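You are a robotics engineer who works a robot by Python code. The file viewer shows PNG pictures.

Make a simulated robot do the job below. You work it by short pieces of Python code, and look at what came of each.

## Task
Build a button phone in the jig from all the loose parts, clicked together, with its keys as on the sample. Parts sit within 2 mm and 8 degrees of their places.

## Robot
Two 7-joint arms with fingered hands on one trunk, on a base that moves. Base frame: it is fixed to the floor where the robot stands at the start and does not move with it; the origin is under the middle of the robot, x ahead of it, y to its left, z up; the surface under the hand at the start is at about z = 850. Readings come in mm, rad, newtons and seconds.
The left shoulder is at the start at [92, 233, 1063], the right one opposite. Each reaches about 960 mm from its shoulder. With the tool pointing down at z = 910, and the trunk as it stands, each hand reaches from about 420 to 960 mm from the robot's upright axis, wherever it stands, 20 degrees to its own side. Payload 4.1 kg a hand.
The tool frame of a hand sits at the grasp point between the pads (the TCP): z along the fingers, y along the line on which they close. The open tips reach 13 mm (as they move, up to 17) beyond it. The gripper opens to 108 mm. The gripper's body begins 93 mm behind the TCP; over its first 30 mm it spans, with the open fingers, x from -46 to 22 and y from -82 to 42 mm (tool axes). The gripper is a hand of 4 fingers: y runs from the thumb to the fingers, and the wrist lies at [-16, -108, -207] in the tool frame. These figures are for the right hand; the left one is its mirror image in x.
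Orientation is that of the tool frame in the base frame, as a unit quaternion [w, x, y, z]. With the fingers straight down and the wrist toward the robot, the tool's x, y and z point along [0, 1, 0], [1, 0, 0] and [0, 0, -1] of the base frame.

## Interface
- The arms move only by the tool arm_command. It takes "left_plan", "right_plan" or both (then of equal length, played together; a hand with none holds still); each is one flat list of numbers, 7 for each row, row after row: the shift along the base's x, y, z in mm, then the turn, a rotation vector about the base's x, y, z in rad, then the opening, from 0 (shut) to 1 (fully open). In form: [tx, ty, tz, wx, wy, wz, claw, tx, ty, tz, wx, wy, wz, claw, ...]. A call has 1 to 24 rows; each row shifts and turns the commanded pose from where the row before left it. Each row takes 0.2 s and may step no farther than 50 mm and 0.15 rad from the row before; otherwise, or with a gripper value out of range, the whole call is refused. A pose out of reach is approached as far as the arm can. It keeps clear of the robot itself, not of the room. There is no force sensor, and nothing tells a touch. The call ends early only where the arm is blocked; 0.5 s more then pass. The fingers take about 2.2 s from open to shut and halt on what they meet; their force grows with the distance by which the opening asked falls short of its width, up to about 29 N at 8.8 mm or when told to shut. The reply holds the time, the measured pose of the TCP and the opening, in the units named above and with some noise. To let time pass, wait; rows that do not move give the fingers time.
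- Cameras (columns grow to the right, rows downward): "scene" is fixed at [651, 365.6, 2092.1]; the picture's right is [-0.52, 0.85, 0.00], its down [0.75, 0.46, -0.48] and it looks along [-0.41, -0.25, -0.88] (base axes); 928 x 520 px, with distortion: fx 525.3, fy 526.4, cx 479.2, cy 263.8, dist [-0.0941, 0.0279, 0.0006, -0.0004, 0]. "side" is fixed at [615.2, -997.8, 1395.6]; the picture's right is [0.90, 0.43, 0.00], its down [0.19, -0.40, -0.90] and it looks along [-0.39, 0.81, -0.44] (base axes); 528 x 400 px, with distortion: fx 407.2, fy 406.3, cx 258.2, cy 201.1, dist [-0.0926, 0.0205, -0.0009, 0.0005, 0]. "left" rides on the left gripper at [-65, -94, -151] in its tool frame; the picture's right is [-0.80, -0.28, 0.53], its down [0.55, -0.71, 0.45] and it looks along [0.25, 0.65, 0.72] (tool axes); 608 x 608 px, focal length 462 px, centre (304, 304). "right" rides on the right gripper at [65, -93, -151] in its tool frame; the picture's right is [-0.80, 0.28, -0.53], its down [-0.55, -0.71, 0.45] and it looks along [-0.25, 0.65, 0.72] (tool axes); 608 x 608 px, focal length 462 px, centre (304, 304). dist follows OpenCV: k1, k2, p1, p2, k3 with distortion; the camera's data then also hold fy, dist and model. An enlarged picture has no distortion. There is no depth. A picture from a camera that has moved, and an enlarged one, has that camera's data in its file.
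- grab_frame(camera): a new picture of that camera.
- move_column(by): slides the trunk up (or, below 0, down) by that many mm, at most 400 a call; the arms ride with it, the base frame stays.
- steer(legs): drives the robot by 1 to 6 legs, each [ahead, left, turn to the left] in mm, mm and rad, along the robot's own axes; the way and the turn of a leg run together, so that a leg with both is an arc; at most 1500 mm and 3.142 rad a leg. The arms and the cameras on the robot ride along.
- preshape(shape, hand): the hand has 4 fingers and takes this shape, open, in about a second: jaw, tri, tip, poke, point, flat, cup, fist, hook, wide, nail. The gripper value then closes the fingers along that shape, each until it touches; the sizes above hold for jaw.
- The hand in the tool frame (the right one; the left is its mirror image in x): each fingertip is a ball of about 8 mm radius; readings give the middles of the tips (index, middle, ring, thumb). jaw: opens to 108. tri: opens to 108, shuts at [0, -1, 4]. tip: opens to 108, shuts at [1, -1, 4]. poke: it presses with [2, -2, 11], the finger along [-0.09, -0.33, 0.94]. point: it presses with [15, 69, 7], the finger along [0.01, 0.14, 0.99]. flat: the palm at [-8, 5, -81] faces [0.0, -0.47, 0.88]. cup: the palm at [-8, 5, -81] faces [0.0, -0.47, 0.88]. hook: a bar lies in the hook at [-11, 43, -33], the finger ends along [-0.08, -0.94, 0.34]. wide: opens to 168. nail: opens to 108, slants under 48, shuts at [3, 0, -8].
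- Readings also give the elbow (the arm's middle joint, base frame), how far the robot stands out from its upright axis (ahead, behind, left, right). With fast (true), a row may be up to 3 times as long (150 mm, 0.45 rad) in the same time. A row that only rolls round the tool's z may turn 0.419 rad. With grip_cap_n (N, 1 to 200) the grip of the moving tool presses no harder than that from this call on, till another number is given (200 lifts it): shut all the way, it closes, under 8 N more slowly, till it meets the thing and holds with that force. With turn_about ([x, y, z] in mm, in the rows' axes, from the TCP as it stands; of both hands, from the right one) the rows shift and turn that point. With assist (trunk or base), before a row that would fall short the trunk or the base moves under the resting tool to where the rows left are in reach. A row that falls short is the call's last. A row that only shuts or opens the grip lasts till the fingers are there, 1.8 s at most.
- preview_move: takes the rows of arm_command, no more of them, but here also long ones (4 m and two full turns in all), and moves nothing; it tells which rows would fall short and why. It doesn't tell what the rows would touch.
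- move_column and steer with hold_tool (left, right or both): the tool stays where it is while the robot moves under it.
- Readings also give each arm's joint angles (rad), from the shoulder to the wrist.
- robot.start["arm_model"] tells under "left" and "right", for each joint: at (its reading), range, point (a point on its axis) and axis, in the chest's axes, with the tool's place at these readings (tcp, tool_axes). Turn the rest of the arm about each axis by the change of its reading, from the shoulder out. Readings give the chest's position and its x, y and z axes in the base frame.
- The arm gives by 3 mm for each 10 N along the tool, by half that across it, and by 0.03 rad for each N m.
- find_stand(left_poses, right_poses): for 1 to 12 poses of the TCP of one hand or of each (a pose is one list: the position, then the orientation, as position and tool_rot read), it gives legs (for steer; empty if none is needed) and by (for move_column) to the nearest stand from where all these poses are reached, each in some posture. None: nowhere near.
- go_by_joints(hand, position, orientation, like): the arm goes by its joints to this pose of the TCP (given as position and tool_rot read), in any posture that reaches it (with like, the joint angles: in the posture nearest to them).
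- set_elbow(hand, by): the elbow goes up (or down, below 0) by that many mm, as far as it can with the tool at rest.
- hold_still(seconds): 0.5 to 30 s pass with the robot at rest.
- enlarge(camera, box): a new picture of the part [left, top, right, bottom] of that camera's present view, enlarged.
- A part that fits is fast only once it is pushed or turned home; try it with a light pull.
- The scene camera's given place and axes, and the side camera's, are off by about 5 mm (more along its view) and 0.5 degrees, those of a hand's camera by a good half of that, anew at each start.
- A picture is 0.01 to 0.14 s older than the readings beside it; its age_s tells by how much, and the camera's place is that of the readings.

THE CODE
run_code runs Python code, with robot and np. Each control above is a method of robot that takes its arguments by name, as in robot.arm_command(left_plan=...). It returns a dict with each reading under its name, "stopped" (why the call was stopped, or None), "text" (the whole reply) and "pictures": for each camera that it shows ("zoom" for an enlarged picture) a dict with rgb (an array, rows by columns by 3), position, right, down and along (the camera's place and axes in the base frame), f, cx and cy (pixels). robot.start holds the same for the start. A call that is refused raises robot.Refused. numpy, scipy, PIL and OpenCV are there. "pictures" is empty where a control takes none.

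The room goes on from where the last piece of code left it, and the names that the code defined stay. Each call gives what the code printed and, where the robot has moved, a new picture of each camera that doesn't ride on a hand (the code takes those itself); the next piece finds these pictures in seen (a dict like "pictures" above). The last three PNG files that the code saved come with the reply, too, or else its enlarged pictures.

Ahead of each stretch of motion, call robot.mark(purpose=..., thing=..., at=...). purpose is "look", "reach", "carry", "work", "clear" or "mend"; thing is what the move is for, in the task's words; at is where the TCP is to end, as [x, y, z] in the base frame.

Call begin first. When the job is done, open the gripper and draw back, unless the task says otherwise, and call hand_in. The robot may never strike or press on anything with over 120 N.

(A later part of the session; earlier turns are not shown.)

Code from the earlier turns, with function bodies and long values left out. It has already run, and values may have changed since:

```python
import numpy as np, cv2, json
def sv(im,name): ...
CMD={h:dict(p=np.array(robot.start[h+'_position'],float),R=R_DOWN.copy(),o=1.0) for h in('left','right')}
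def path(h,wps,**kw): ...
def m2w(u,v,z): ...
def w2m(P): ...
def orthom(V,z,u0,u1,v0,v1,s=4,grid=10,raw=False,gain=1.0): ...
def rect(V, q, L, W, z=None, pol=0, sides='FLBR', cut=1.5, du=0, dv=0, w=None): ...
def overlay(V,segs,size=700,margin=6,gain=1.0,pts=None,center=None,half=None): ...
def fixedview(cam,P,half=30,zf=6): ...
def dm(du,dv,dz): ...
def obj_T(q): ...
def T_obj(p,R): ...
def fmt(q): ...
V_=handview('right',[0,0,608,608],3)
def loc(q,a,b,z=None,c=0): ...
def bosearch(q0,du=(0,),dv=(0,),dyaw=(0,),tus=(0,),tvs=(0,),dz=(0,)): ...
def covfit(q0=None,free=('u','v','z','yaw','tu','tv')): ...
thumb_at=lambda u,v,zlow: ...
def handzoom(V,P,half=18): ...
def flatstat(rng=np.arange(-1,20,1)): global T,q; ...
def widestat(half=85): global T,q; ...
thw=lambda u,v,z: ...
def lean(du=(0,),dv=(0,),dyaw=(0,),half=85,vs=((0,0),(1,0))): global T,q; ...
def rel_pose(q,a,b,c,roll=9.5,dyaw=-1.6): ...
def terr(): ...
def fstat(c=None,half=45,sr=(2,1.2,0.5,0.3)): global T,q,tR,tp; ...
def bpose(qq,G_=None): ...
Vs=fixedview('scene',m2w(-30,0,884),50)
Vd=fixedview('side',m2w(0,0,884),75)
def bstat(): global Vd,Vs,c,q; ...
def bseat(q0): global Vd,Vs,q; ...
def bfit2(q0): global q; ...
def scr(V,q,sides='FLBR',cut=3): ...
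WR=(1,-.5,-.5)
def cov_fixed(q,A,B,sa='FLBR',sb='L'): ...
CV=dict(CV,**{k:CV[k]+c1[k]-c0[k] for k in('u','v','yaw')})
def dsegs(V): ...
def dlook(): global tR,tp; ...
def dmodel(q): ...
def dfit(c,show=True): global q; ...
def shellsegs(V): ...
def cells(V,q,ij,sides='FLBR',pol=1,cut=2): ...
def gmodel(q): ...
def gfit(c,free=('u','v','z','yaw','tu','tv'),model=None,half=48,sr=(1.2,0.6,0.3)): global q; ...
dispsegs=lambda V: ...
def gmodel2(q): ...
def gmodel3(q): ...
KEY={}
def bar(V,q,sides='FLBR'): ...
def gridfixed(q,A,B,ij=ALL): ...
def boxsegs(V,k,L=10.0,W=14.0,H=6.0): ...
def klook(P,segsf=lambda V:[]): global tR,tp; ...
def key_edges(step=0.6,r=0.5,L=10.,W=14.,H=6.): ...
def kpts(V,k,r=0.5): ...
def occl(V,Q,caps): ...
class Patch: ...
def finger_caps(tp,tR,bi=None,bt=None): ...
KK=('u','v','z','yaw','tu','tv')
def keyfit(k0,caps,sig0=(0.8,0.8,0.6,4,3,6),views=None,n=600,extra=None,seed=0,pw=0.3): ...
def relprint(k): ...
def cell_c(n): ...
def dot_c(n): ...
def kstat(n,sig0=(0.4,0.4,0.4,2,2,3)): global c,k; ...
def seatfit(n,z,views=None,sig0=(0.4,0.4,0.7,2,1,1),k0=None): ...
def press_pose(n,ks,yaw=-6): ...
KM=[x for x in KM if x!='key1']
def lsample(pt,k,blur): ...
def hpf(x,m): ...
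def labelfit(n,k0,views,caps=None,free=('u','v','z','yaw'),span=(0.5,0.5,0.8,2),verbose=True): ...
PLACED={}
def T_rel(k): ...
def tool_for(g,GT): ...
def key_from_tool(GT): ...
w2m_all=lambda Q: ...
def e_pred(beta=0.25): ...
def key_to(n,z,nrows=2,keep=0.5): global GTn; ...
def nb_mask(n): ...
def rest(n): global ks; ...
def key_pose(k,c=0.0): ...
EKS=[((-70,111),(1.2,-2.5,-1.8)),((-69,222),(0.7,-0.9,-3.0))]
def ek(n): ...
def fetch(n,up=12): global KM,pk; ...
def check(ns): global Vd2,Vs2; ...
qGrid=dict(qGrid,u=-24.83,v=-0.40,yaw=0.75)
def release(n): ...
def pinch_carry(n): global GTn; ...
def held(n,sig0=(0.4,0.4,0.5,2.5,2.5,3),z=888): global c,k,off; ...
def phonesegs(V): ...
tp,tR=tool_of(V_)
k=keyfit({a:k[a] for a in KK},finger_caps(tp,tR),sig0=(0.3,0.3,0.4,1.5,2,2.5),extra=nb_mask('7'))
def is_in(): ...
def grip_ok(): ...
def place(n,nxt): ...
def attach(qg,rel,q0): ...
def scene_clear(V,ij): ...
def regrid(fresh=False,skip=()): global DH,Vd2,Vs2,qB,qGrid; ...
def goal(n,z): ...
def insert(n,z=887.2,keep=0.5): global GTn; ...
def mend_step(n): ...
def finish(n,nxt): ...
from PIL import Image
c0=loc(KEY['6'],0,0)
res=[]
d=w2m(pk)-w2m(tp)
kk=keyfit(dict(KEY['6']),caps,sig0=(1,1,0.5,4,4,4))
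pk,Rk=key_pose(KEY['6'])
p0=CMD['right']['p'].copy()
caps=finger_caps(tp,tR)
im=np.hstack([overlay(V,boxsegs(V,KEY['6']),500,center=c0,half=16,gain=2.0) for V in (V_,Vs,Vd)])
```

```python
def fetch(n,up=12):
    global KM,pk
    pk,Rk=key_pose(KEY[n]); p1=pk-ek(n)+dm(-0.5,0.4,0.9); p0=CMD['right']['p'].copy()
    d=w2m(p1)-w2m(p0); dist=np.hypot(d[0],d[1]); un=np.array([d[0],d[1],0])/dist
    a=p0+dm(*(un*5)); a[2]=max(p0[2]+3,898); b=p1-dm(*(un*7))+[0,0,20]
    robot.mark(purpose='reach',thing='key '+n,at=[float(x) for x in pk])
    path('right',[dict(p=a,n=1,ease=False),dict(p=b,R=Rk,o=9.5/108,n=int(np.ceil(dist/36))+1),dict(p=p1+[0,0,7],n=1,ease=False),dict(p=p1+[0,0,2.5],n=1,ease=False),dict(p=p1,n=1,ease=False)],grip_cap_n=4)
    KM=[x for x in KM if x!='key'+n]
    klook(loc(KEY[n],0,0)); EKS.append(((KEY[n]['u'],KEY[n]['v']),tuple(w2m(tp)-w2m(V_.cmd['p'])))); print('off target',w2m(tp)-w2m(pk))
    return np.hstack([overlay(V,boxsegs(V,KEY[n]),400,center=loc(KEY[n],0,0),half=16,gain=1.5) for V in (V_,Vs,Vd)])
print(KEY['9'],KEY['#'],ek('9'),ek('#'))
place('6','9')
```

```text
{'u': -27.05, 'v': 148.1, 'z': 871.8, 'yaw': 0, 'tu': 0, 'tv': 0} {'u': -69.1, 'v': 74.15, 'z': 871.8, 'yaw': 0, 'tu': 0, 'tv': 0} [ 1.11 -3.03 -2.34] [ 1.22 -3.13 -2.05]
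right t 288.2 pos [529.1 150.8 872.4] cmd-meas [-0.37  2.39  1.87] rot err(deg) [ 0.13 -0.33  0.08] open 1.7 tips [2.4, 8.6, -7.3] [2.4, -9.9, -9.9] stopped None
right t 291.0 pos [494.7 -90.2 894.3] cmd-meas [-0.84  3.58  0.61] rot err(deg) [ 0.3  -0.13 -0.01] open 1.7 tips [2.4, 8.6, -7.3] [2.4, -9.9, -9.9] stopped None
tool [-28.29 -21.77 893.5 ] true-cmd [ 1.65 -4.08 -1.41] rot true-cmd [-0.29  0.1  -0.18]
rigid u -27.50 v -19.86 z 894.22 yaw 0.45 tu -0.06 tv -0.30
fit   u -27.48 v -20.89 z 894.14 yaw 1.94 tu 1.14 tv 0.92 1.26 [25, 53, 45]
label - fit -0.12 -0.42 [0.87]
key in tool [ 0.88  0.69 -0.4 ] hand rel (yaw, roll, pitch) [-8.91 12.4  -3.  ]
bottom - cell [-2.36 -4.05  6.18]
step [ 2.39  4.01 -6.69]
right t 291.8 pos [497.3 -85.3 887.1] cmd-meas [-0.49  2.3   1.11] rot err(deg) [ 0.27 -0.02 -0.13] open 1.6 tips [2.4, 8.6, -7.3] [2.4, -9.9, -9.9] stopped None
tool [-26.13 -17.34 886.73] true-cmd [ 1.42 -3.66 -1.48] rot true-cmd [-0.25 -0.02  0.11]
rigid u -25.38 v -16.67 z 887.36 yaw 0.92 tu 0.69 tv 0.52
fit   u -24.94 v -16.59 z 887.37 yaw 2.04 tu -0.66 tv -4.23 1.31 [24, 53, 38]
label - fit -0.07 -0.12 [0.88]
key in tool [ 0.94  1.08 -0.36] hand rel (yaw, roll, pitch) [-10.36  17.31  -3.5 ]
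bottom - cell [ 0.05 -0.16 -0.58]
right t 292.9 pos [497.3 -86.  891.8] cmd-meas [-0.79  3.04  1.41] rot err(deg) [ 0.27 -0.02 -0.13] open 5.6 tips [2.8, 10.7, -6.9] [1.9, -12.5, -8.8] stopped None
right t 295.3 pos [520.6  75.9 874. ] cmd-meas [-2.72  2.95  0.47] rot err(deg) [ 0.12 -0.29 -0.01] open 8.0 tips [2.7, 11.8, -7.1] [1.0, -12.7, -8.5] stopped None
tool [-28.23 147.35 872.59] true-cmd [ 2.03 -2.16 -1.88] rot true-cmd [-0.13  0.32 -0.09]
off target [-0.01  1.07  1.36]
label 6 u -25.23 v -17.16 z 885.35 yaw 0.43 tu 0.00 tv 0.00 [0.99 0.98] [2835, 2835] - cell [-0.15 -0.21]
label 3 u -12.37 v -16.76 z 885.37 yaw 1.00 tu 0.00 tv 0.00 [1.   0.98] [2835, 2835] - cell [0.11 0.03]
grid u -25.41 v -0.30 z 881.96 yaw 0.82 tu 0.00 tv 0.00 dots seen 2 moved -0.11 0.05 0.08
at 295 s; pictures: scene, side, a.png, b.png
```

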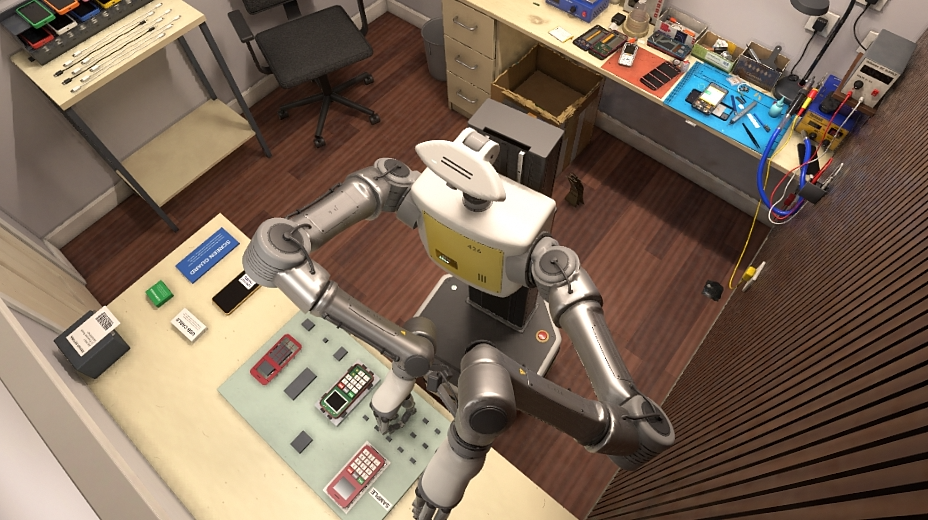

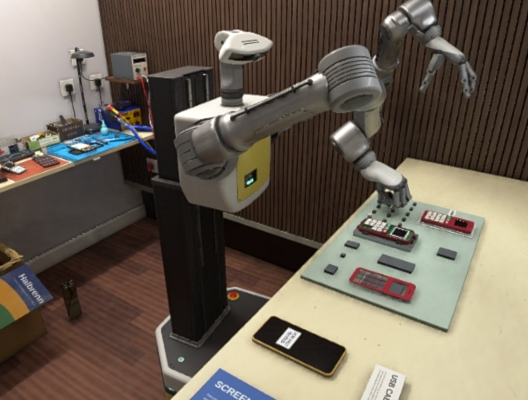

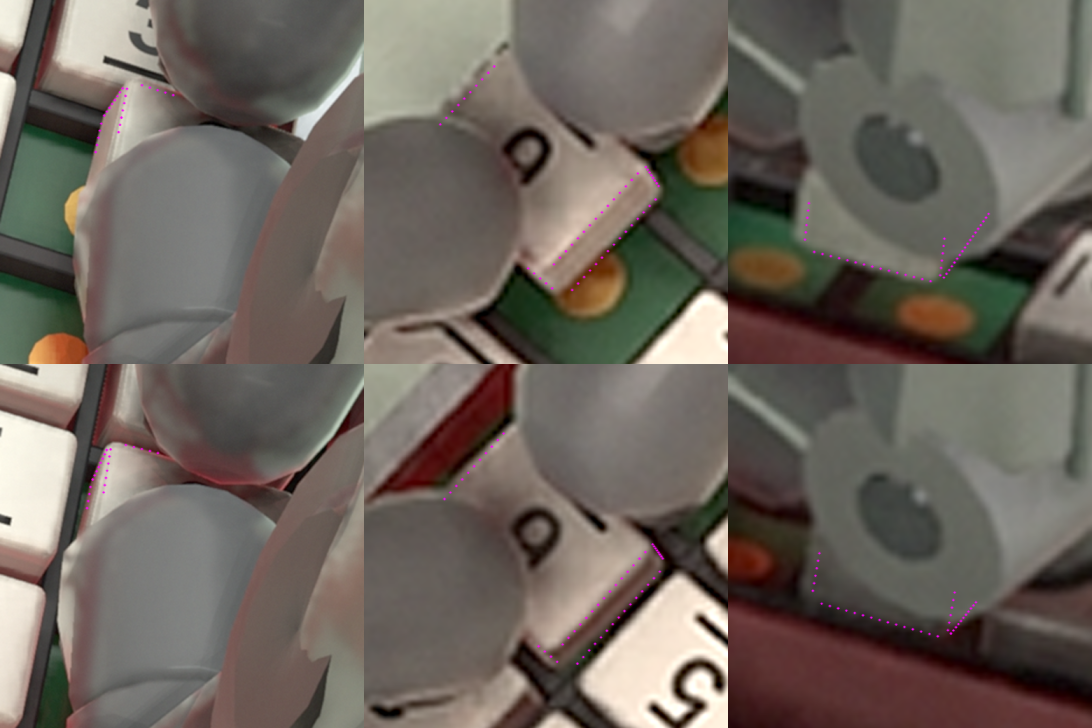

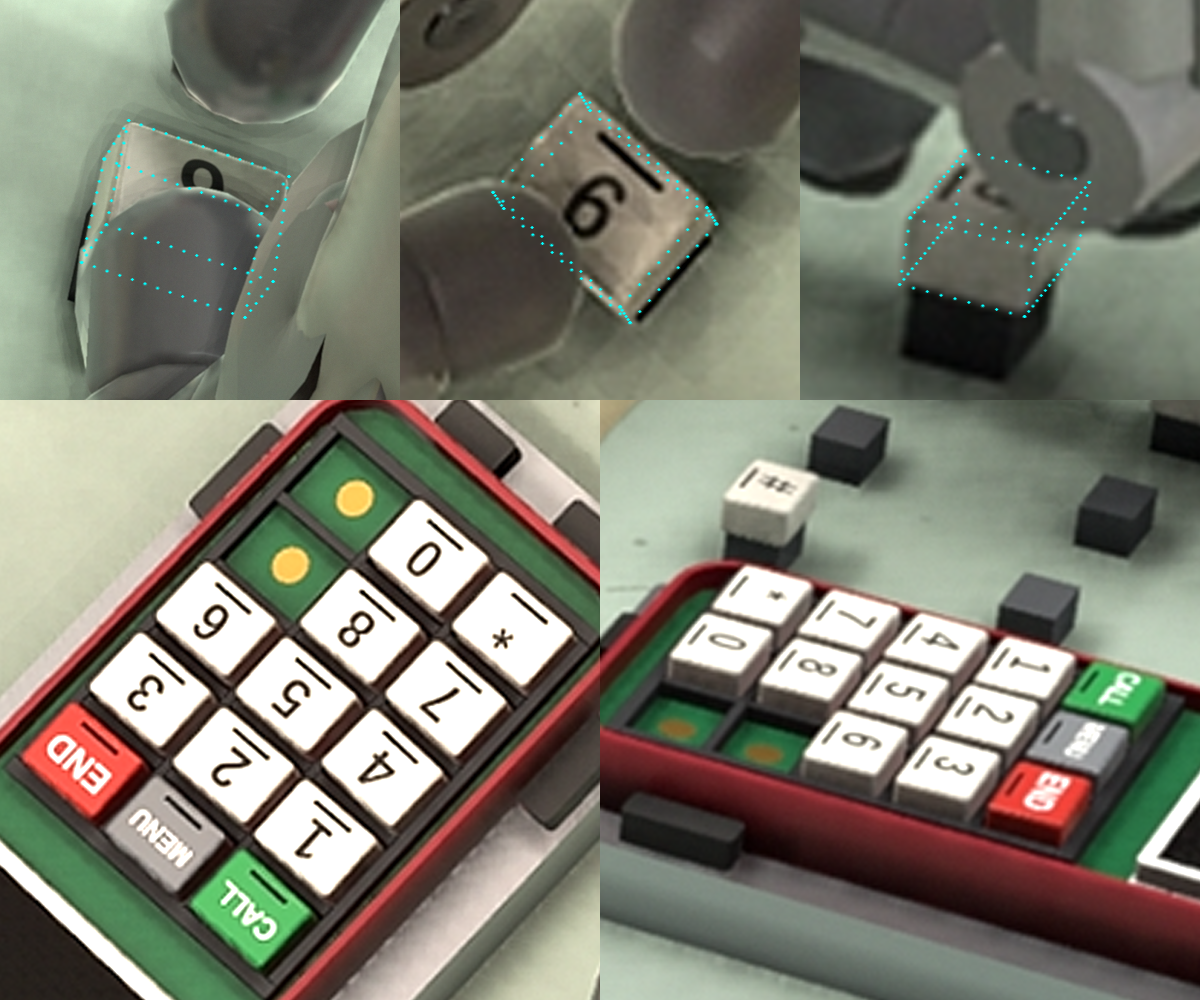

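```python
place('9','#')
```

```text
right t 296.6 pos [518.8  75.6 870.8] cmd-meas [-1.07  2.18  2.31] rot err(deg) [ 0.12 -0.29 -0.01] open 2.4 tips [3.6, 8.6, -6.9] [1.8, -10.7, -7.5] stopped None
right t 299.3 pos [481.8 -89.5 894.4] cmd-meas [-0.2   4.64  0.5 ] rot err(deg) [-0.1  -0.14 -0.11] open 1.9 tips [3.6, 8.6, -6.9] [2.0, -9.8, -9.3] stopped None
tool [-40.69 -21.85 893.39] true-cmd [ 1.64 -4.12 -1.52] rot true-cmd [ 0.03 -0.01 -0.05]
rigid u -39.91 v -19.94 z 894.12 yaw 0.67 tu 0.01 tv 0.03
fit   u -39.91 v -19.31 z 894.44 yaw 0.54 tu -0.78 tv 0.37 1.43 [43, 54, 42]
label - fit 0.23 -0.13 [0.89]
key in tool [ 2.72  0.69 -0.36] hand rel (yaw, roll, pitch) [-7.36 13.57 -4.83]
bottom - cell [-2.08 -2.27  6.48]
step [ 2.05  2.07 -7.02]
right t 300.3 pos [485.  -86.  886.2] cmd-meas [-1.07  2.89  1.68] rot err(deg) [-0.07 -0.29  0.1 ] open 1.9 tips [3.6, 8.6, -6.9] [2.0, -9.8, -9.3] stopped None
tool [-38.37 -19.13 885.89] true-cmd [ 1.9  -3.46 -2.  ] rot true-cmd [ 0.1   0.31 -0.2 ]
rigid u -37.46 v -16.66 z 886.93 yaw 0.57 tu -0.72 tv 0.21
fit   u -37.96 v -16.14 z 887.74 yaw 1.19 tu 2.12 tv -2.10 1.09 [46, 55, 39]
label - fit 0.32 -0.18 [0.86]
key in tool [ 3.27  0.39 -1.08] hand rel (yaw, roll, pitch) [-8.03 15.47 -1.7 ]
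bottom - cell [ 0.23  0.61 -0.21]
step [-0.25 -0.56 -0.64] -0.3288873188483864
right t 302.9 pos [484.4 -86.9 886.3] cmd-meas [-0.79  3.27  0.95] rot err(deg) [ 0.2  -0.08 -0.19] open 1.9 tips [3.6, 8.6, -6.9] [1.8, -9.7, -7.9] stopped None
tool [-38.95 -20.51 886.02] true-cmd [ 1.58 -4.29 -1.22] rot true-cmd [-0.21  0.14  0.17]
rigid u -38.35 v -17.63 z 887.86 yaw 1.23 tu 2.32 tv -2.39
fit   u -38.39 v -17.82 z 887.95 yaw 0.41 tu 1.76 tv 1.07 1.15 [43, 53, 39]
label - fit 0.19 -0.11 [0.89]
key in tool [ 3.05  0.5  -1.22] hand rel (yaw, roll, pitch) [-7.09 12.15 -2.71]
bottom - cell [-0.32 -0.69 -0.  ]
step [ 0.3   0.74 -0.85] 0.2133157531284502
right t 303.6 pos [484.3 -86.  885.1] cmd-meas [-0.29  3.05  1.29] rot err(deg) [ 0.21 -0.08 -0.06] open 2.2 tips [3.6, 8.6, -6.9] [2.0, -10.0, -9.3] stopped None
tool [-38.77 -19.59 885.28] true-cmd [ 1.45 -4.1  -1.11] rot true-cmd [-0.3   0.08 -0.07]
rigid u -38.10 v -16.96 z 887.21 yaw 0.39 tu 1.84 tv 0.99
fit   u -38.44 v -16.30 z 887.12 yaw -0.68 tu 4.18 tv -1.59 1.25 [52, 60, 27]
label - fit 0.35 -0.21 [0.86]
key in tool [ 3.54  0.3  -1.03] hand rel (yaw, roll, pitch) [-6.07 14.49 -0.09]
bottom - cell [-0.03  0.49 -0.82]
right t 305.5 pos [482.8 -86.8 891.7] cmd-meas [ 0.92  3.89 -0.31] rot err(deg) [ 0.27 -0.17  0.02] open 5.0 tips [3.2, 11.1, -7.1] [1.6, -12.2, -7.6] stopped None
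right t 307.6 pos [466.    8.7 872.6] cmd-meas [-0.62  3.16  1.57] rot err(deg) [ 0.24 -0.19 -0.32] open 8.9 tips [3.6, 11.5, -7.0] [1.5, -12.1, -9.6] stopped None
tool [-70.22  72.09 872.57] true-cmd [ 2.24 -3.52 -1.6 ] rot true-cmd [-0.22  0.22  0.17]
off target [ 0.05 -0.24  1.34]
label 9 u -37.76 v -17.24 z 885.38 yaw 0.32 tu 0.00 tv 0.00 [1.   0.99] [2835, 2835] - cell [ 0.01 -0.16]
label 6 u -24.73 v -17.13 z 885.36 yaw 1.24 tu 0.00 tv 0.00 [0.99 0.98] [2835, 2835] - cell [ 0.44 -0.23]
grid u -25.44 v -0.28 z 881.96 yaw 0.92 tu 0.00 tv 0.00 dots seen 1 moved -0.03 0.02 0.10
at 308 s; pictures: scene, side, a.png, b.png
```

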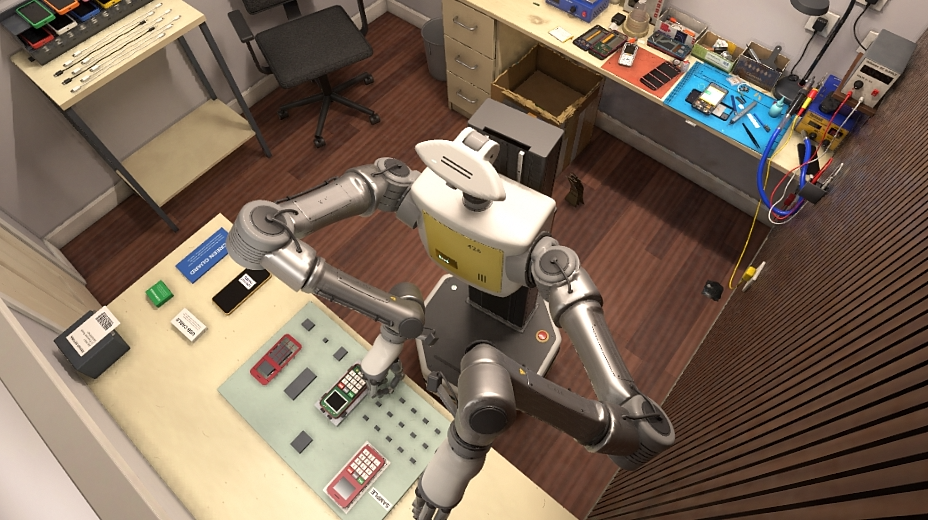

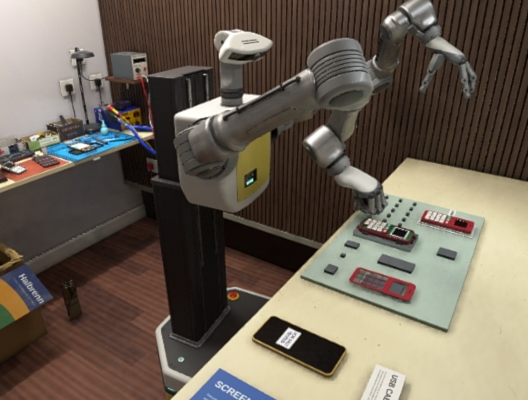

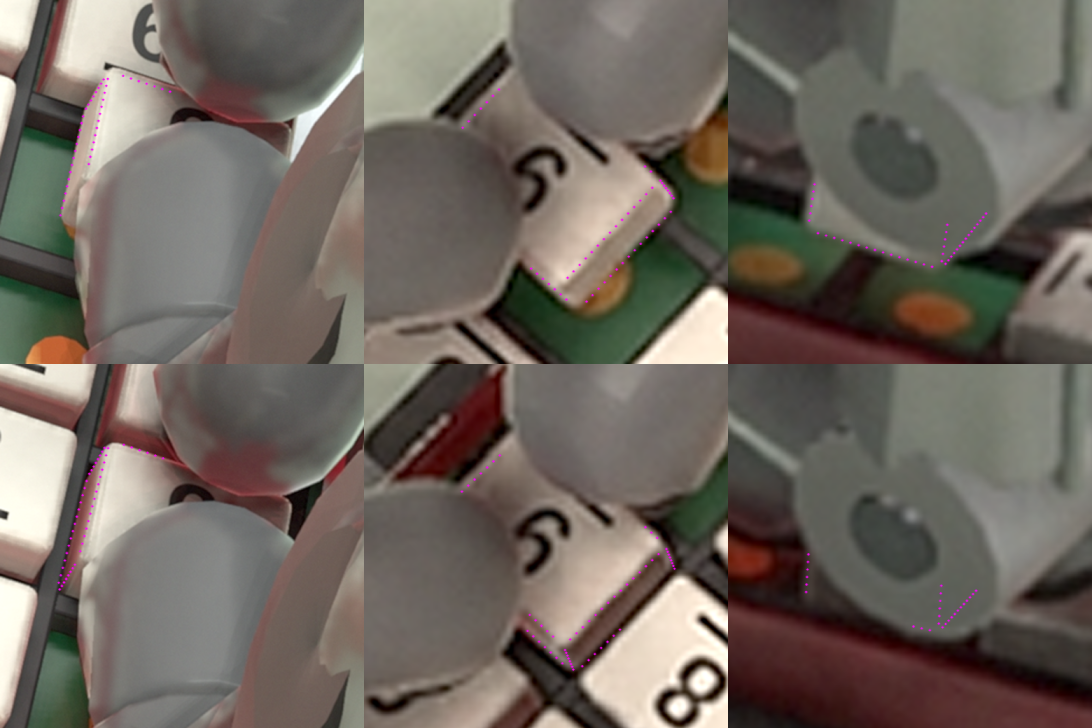

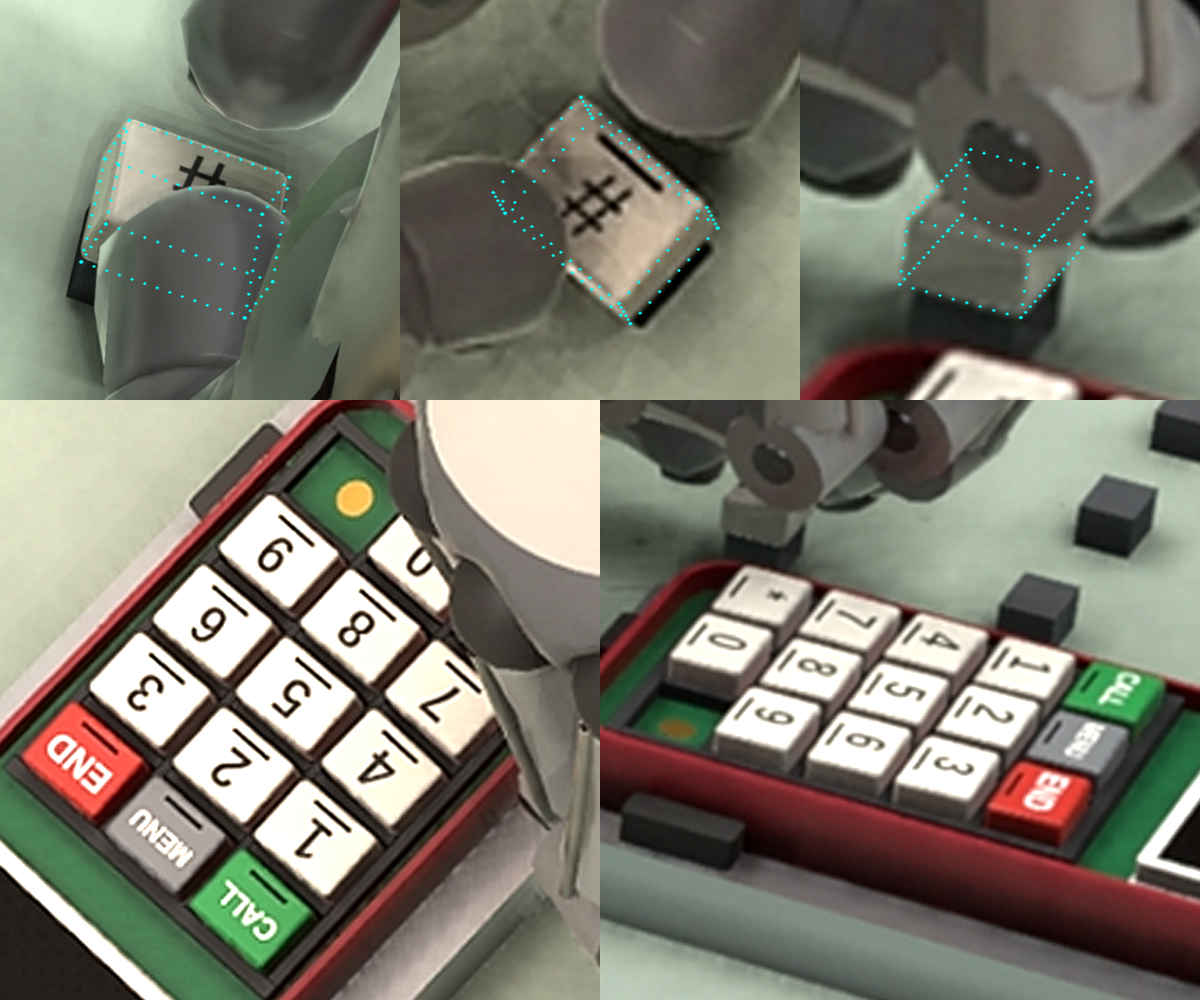

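```python
print(CV,WR)
Image.new('RGB',(8,8)).save('a.png')
```

```text
{'u': 58.124789092540325, 'v': -196.1748866389288, 'z': np.float64(866.9652938146385), 'yaw': 2.113901860119492, 'L': 129.98403317803354, 'W': 59.86575016917452, '_res': [array([0.02, 0.05, 0.05, 0.03, 0.03, 0.02, 0.06, 0.04, 0.04, 0.03, 0.02, 0.03]), array([-0.02,  0.01,  0.01, -0.02,  0.02, -0.  , -0.  ,  0.02, -0.01, -0.  , -0.  ,  0.01]), array([-0.03,  0.  , -0.04, -0.02, -0.02, -0.05, -0.02, -0.04, -0.05, -0.04, -0.06, -0.05, -0.04, -0.06, -0.03, -0.06, -0.06, -0.04, -0.08, -0.05, -0.08, -0.07, -0.07, -0.1 , -0.06, -0.09, -0.09,
       -0.09, -0.1 , -0.09, -0.09, -0.12, -0.08, -0.11, -0.1 ]), array([-0.05, -0.03, -0.03, -0.05, -0.03, -0.03, -0.03, -0.03, -0.06, -0.07, -0.07, -0.07]), array([ 0.12,  0.11,  0.09,  0.1 ,  0.1 ,  0.09,  0.08,  0.07,  0.07,  0.08,  0.07,  0.06,  0.05,  0.05,  0.05,  0.05,  0.05,  0.03,  0.03,  0.02, -0.01,  0.02,  0.02,  0.04,  0.03,  0.02,  0.02,
        0.02,  0.03,  0.04,  0.05,  0.02,  0.02,  0.04,  0.04]), array([-0.13, -0.06, -0.04, -0.04, -0.03, -0.02, -0.  ,  0.02, -0.02, -0.01, -0.03, -0.  ,  0.01, -0.  , -0.04, -0.  , -0.01,  0.  , -0.02, -0.03,  0.  , -0.02,  0.  ,  0.04,  0.01, -0.01,  0.07,
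        0.08,  0.02,  0.06,  0.02,  0.05,  0.08,  0.03,  0.03])]} (1, -0.5, -0.5)
at 308 s; pictures: a.png
```

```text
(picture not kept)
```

```python
CS=fixedview('scene',loc(CV,0,0),80); CD=fixedview('side',loc(CV,0,0),80)
def orthoq(V,q,a0,a1,b0,b1,s=7,c=0,gain=1.0):
    H=int(round((a1-a0)*s));W=int(round((b1-b0)*s)); A=a1-(np.arange(H)+.5)/s; B=b1-(np.arange(W)+.5)/s
    p,R=obj_T(q); P=p+A[:,None,None]*R[:,0]+B[None,:,None]*R[:,1]+c*R[:,2]
    return np.clip(V.sample(V.norm(P))*gain,0,255).astype(np.uint8).copy()
im=np.hstack([orthoq(V,CV,-70,70,-35,35,s=8) for V in (CS,CD)])
SS=fixedview('scene',m2w(110,180,885),90)
im2=orthom(SS,885.4,30,190,130,230,s=7)
sv(np.hstack([im,im2]),'a.png')
```

```text
at 308 s; pictures: a.png
```

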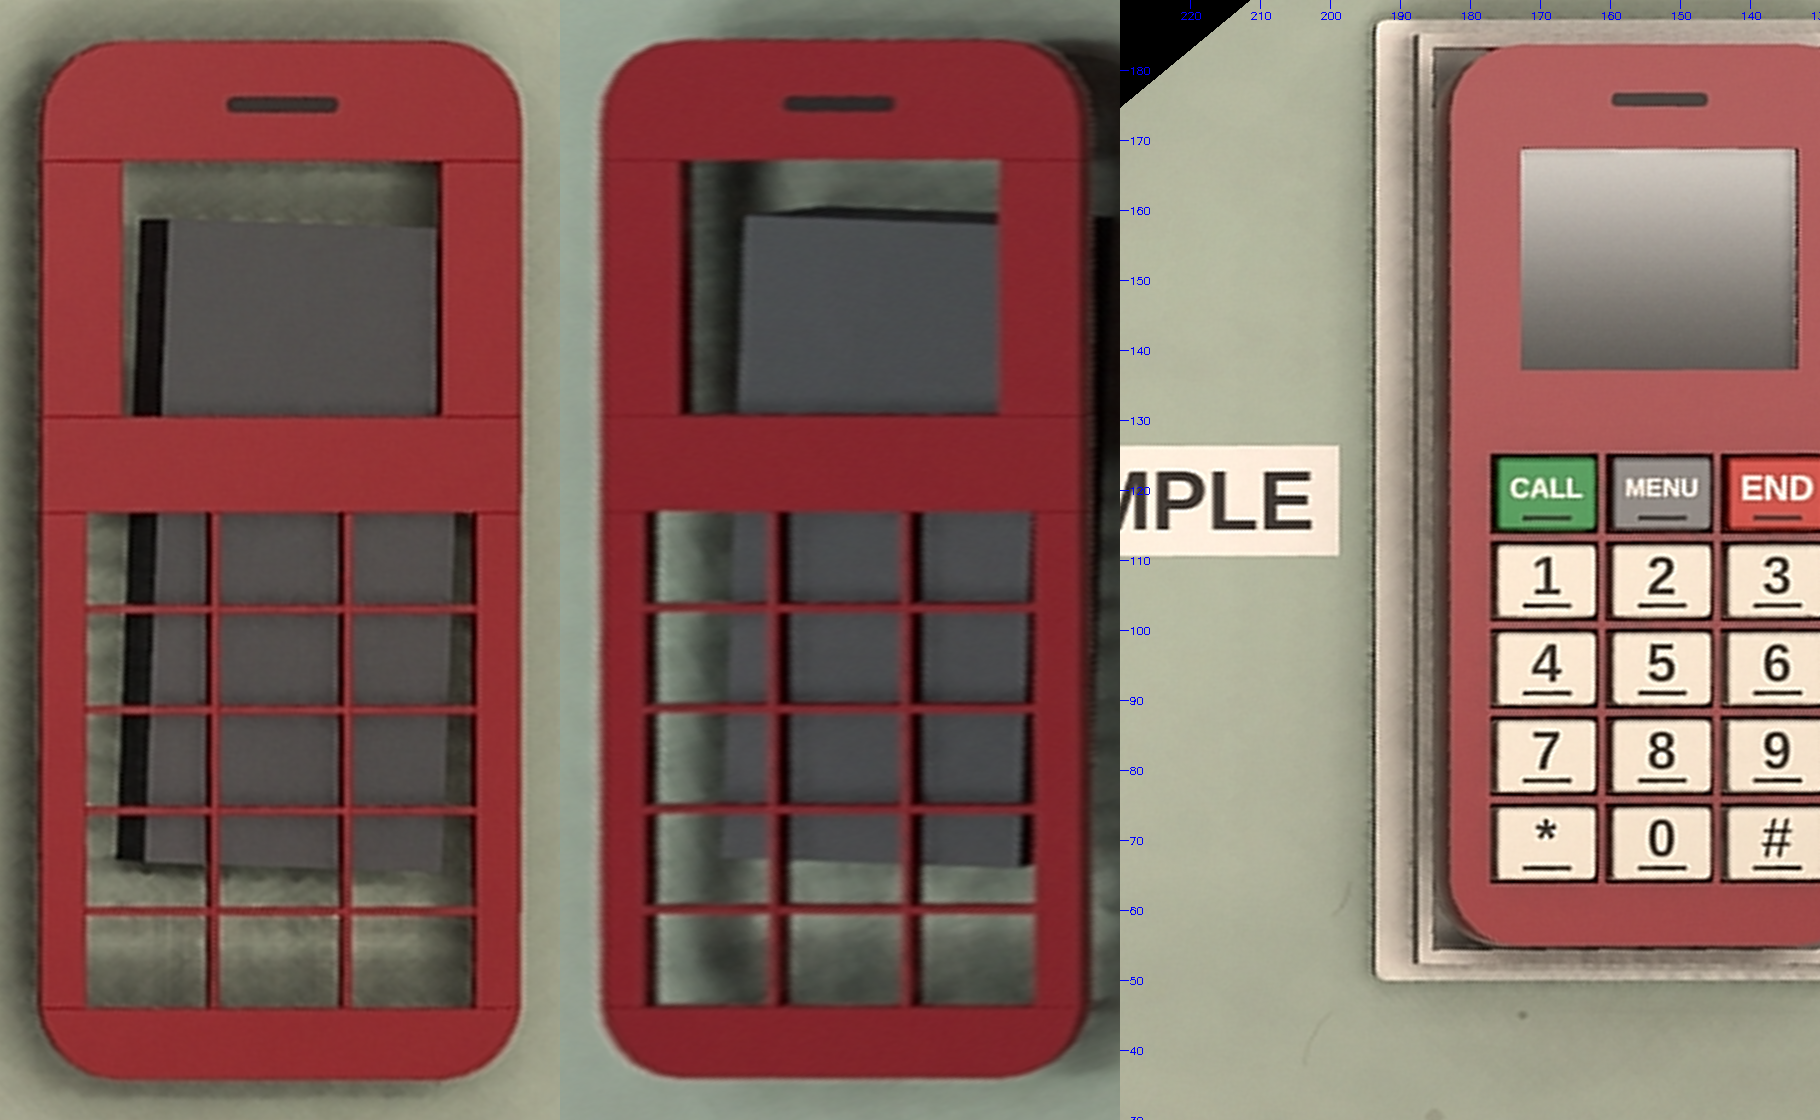

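```python
old=dict(PLACED)
im2=check([n for n in ('CALL','MENU','END','1','2','3','4','5','6','8','9')])
for nn in PLACED:
    if 'ncc' in PLACED[nn] and min(PLACED[nn]['ncc'])<0.9: PLACED[nn]=old[nn]
place('#',None)
```

```text
label CALL u -0.22 v 16.69 z 885.47 yaw -1.00 tu 0.00 tv 0.00 [0.99 0.95] [2835, 2835] - cell [ 0.28 -0.03]
label MENU u 0.18 v -0.12 z 885.30 yaw 0.75 tu 0.00 tv 0.00 [0.99 0.97] [2835, 2835] - cell [ 0.42 -0.24]
label END u 0.44 v -16.87 z 885.34 yaw 1.29 tu 0.00 tv 0.00 [0.99 0.94] [2835, 2835] - cell [ 0.41 -0.4 ]
label 1 u -12.63 v 16.25 z 885.36 yaw 1.11 tu 0.00 tv 0.00 [1.   0.98] [2835, 2835] - cell [ 0.47 -0.27]
label 2 u -12.56 v 0.15 z 885.40 yaw 1.09 tu 0.00 tv 0.00 [0.99 0.99] [2835, 2835] - cell [0.28 0.23]
label 3 u -12.38 v -16.79 z 885.36 yaw 1.34 tu 0.00 tv 0.00 [0.99 0.98] [2835, 2835] - cell [ 0.19 -0.11]
label 4 u -25.39 v 16.29 z 885.36 yaw -0.92 tu 0.00 tv 0.00 [0.99 0.98] [2835, 2835] - cell [ 0.31 -0.03]
label 5 u -25.08 v -0.49 z 885.39 yaw 1.64 tu 0.00 tv 0.00 [1.   0.99] [2835, 2835] - cell [ 0.36 -0.21]
label 6 u -24.73 v -17.13 z 885.36 yaw 1.27 tu 0.00 tv 0.00 [0.99 0.98] [2835, 2835] - cell [ 0.44 -0.26]
label 8 u -37.57 v -0.61 z 885.36 yaw 0.78 tu 0.00 tv 0.00 [1.   0.99] [2835, 2835] - cell [ 0.46 -0.13]
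label 9 u -37.76 v -17.24 z 885.38 yaw 0.31 tu 0.00 tv 0.00 [1.   0.99] [2835, 2835] - cell [ 0.01 -0.16]
right t 309.0 pos [467.1   9.1 871.6] cmd-meas [-1.74  3.01  1.23] rot err(deg) [ 0.08 -0.17 -0.33] open 0.3 tips [3.1, 8.5, -7.1] [2.1, -11.0, -8.3] stopped None
right t 310.8 pos [469.  -86.9 894. ] cmd-meas [-0.14  3.78  0.95] rot err(deg) [ 0.08  0.02 -0.14] open 0.4 tips [3.1, 8.5, -7.1] [2.1, -11.0, -8.3] stopped None
tool [-53.69 -21.85 893.03] true-cmd [ 1.49 -3.99 -1.92] rot true-cmd [-0.12  0.05 -0.03]
rigid u -52.91 v -19.94 z 893.76 yaw 0.79 tu -0.04 tv -0.13
fit   u -52.89 v -19.96 z 893.54 yaw 5.39 tu -1.31 tv 0.97 1.31 [34, 54, 44]
label - fit -0.08 -0.29 [0.78]
key in tool [ 1.86  0.58 -0.03] hand rel (yaw, roll, pitch) [-12.03  12.99  -5.46]
bottom - cell [-2.72 -2.76  5.58]
step [ 2.51  2.75 -6.31]
right t 311.8 pos [471.6 -84.  888.8] cmd-meas [ 0.14  3.24 -0.17] rot err(deg) [-0.03  0.09 -0.31] open 0.4 tips [3.1, 8.5, -7.1] [2.1, -11.0, -8.3] stopped None
tool [-51.6  -18.99 887.85] true-cmd [ 1.08 -3.89 -0.79] rot true-cmd [-0.02 -0.08  0.16]
rigid u -50.72 v -17.33 z 888.36 yaw 1.01 tu -0.52 tv 0.60
fit   u -50.62 v -17.18 z 888.13 yaw 2.15 tu -0.46 tv 0.34 1.27 [33, 54, 44]
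label - fit -0.22 -0.19 [0.75]
key in tool [1.84 0.53 0.2 ] hand rel (yaw, roll, pitch) [-13.2   13.24  -5.35]
bottom - cell [-0.43  0.03  0.17]
step [ 0.41  0.04 -1.03] -0.9343022126661436
right t 312.5 pos [473.2 -84.4 886.7] cmd-meas [-1.04  3.62  0.9 ] rot err(deg) [-0.1  -0.   -0.27] open 0.4 tips [3.5, 8.8, -5.7] [2.1, -11.0, -8.3] stopped None
tool [-51.22 -19.2  886.79] true-cmd [ 1.04 -4.13 -0.81] rot true-cmd [-0.04 -0.07  0.13]
rigid u -50.34 v -17.50 z 887.08 yaw 1.19 tu -0.47 tv 0.32
fit   u -50.12 v -17.15 z 887.84 yaw 0.34 tu -1.16 tv -0.12 1.35 [34, 54, 41]
label - fit -0.14 -0.02 [0.79]
key in tool [ 2.37  0.66 -0.45] hand rel (yaw, roll, pitch) [-12.4   13.82  -5.92]
bottom - cell [ 0.05  0.1  -0.12]
step [-0.07 -0.03 -0.74] 0.3335665614182355
right t 313.1 pos [473.1 -84.3 886.4] cmd-meas [-1.01  3.5   0.46] rot err(deg) [-0.01  0.06  0.08] open 0.4 tips [3.5, 8.8, -5.7] [2.1, -11.0, -8.3] stopped None
tool [-51.23 -19.03 886.32] true-cmd [ 1.1  -3.94 -0.54] rot true-cmd [-0.03 -0.09 -0.23]
rigid u -50.21 v -17.00 z 887.37 yaw 0.31 tu -1.14 tv -0.11
fit   u -49.91 v -17.04 z 887.66 yaw 2.44 tu -1.57 tv -0.16 1.38 [34, 54, 40]
label - fit -0.25 -0.07 [0.77]
key in tool [ 2.39  0.86 -0.73] hand rel (yaw, roll, pitch) [-14.55  14.02  -6.32]
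bottom - cell [ 0.15  0.17 -0.3 ]
NOT IN
at 314 s; pictures: scene, side, a.png
```

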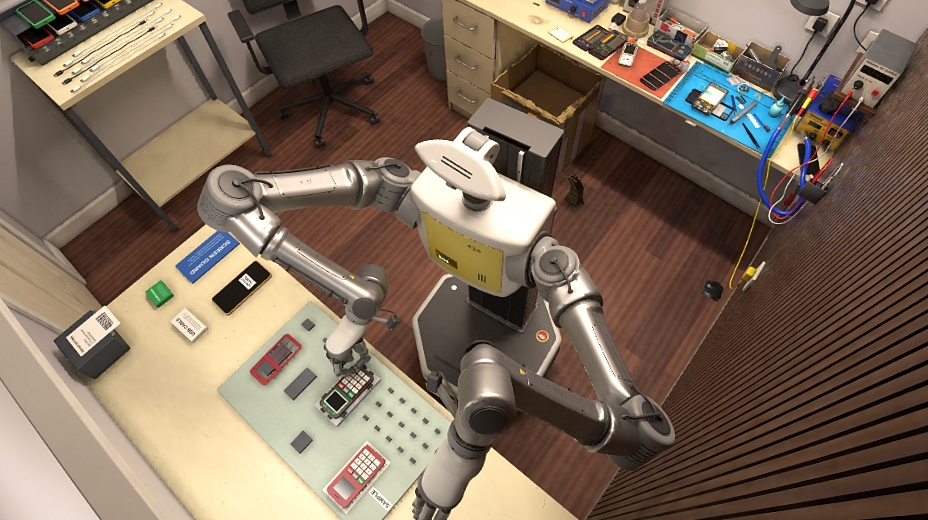

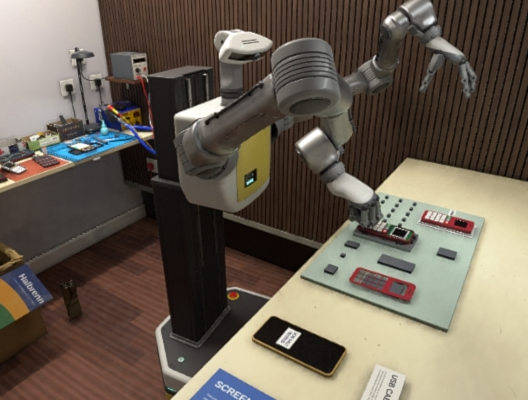

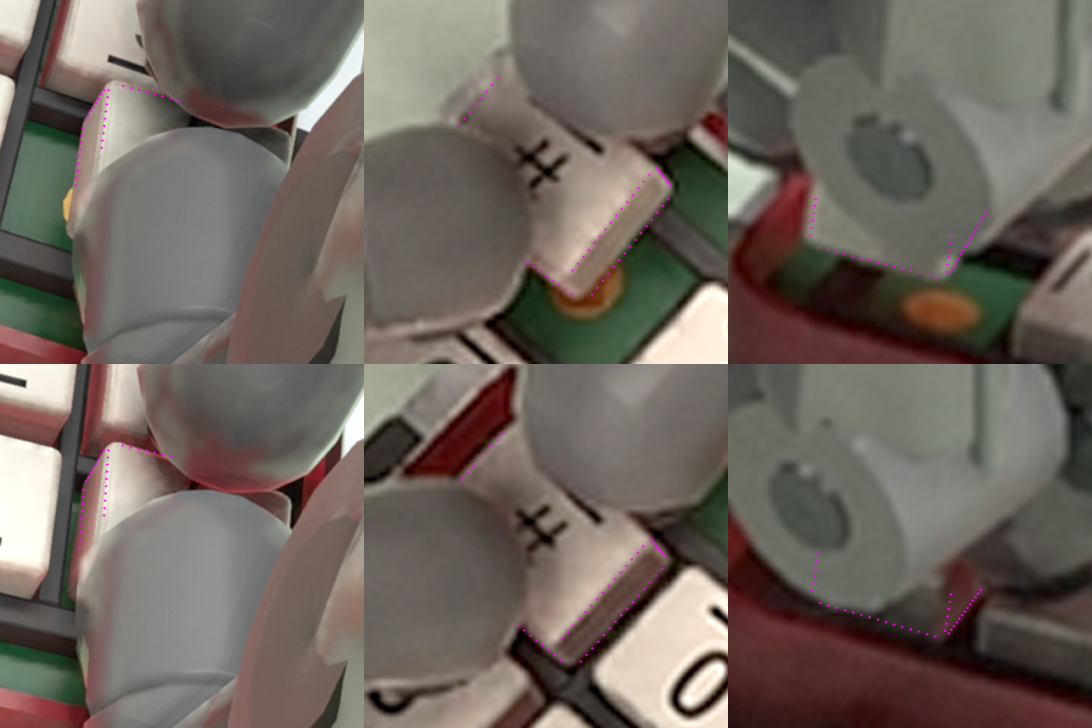

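```python
print(fmt(qGrid))
caps=finger_caps(tp,tR)
kl=labelfit('#',{a:k[a] for a in KK},(Vs,),caps,free=('u','v','yaw'),span=(0.4,0.4,4),verbose=True)
cc=loc(goal('#',884),0,0)
gs=lambda V:cells(V,qGrid,[(4,2)],cut=0.01)
im=np.hstack([overlay(V,[],620,center=cc,half=16,gain=g) for V,g in ((V_,1.3),(Vs,1.3),(Vd,2))])
im2=np.hstack([overlay(V,gs(V)+boxsegs(V,k),620,center=cc,half=16,gain=g) for V,g in ((V_,1.3),(Vs,1.3),(Vd,2))])
sv(np.vstack([im,im2]),'a.png')
```

```text
u -25.44 v -0.28 z 881.96 yaw 0.92 tu 0.00 tv 0.00
label # u -50.17 v -17.15 z 887.66 yaw -0.23 tu -1.57 tv -0.16 [0.77] [1528] - cell [0.2  0.14]
at 314 s; pictures: a.png
```

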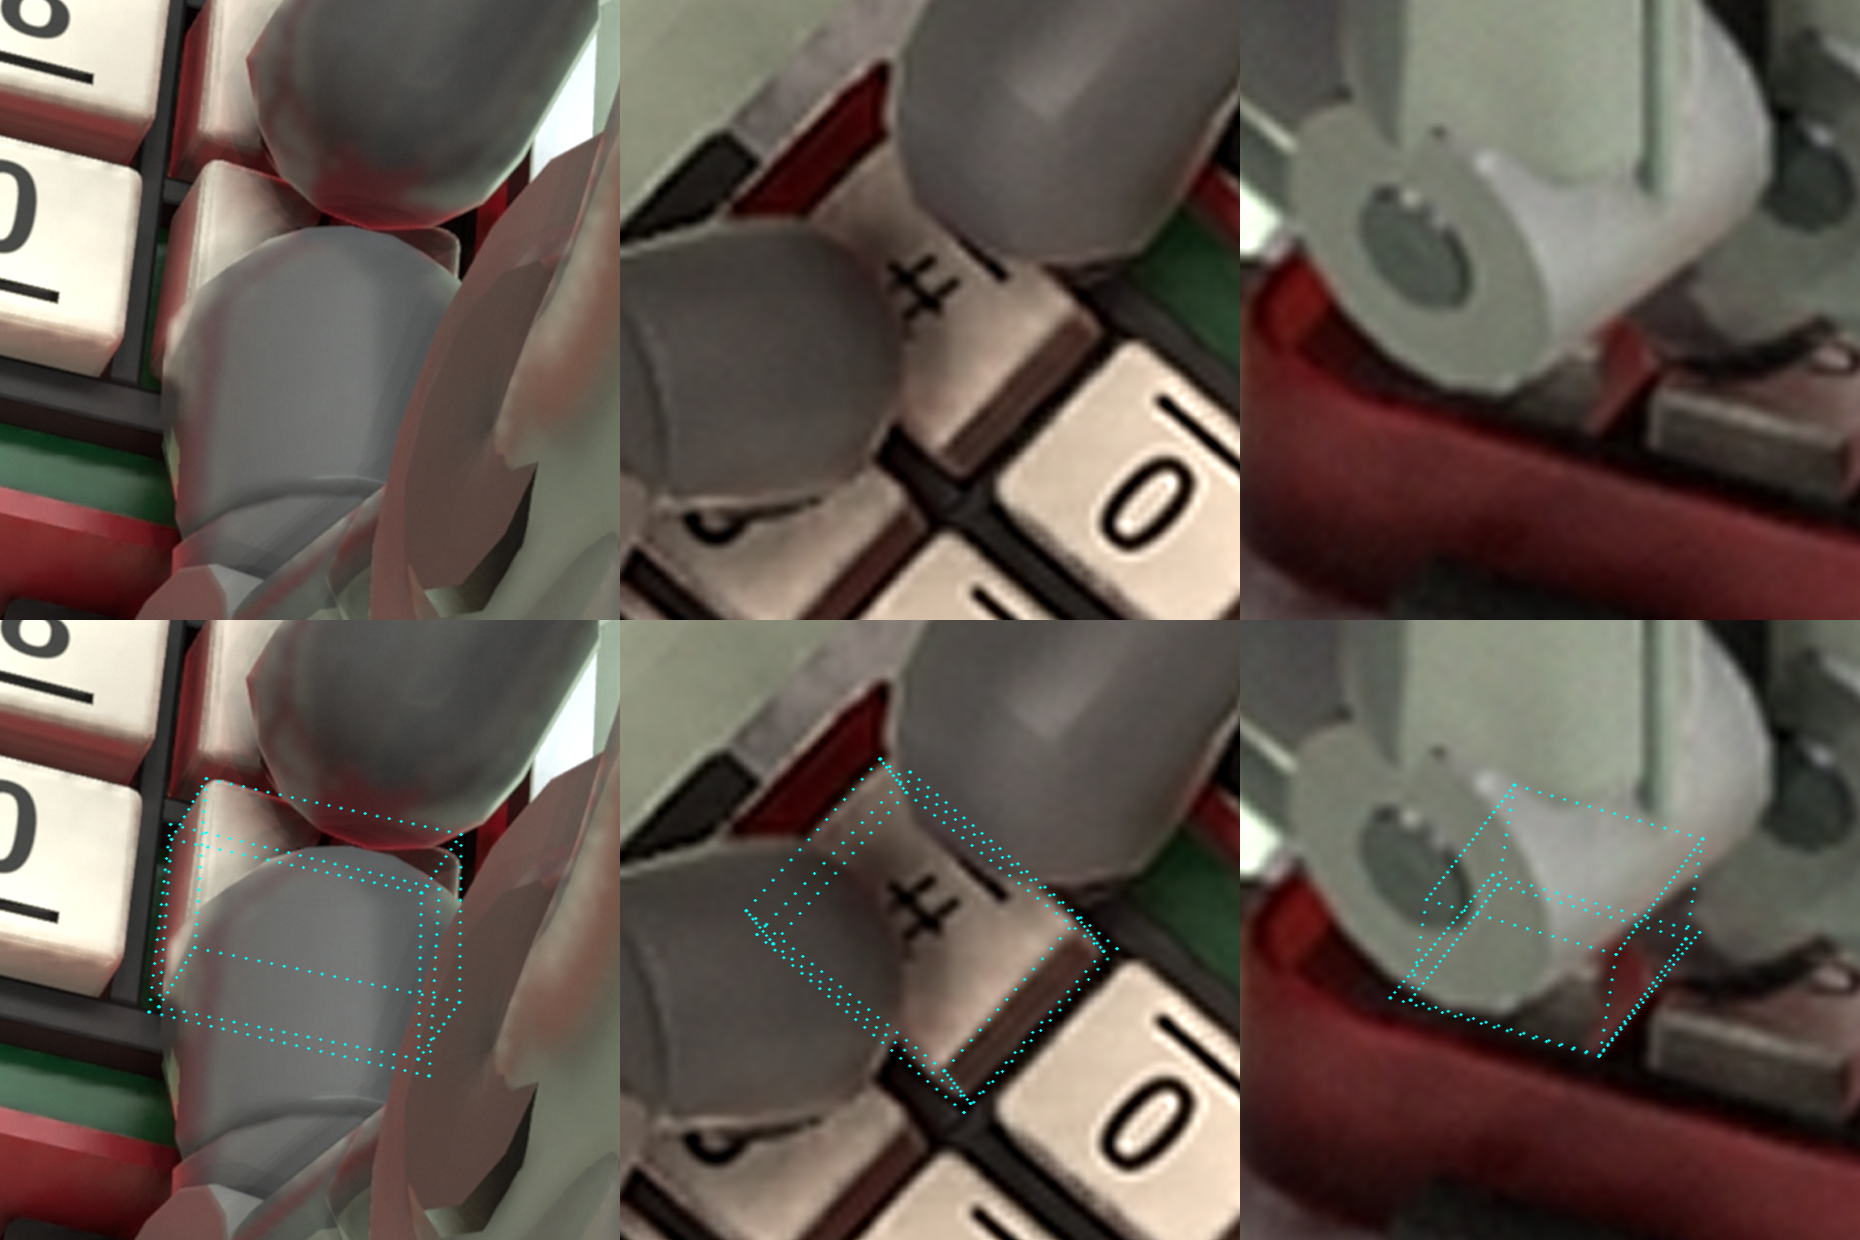

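```python
cq=dict(qGrid); ctr=cell_c('#')
def P_(du,dv,z): return m2w(ctr[0]+du,ctr[1]+dv,z)
tl=[]
for V,P,h,g in ((V_,P_(2,7.3,882),6.5,1.5),(Vs,P_(3,6,882),7,1.8),(Vd,P_(4,-6.5,882),6,3.2)):
    a=overlay(V,[],600,center=P,half=h,gain=g); b=overlay(V,gs(V)+rect(V,dict(k,**T_obj(loc(k,0,0,c=-6),obj_T(k)[1])),10,14,cut=0.01),600,center=P,half=h,gain=g)
    tl.append(np.vstack([a,b]))
sv(np.hstack(tl),'a.png')
```

```text
at 314 s; pictures: a.png
```

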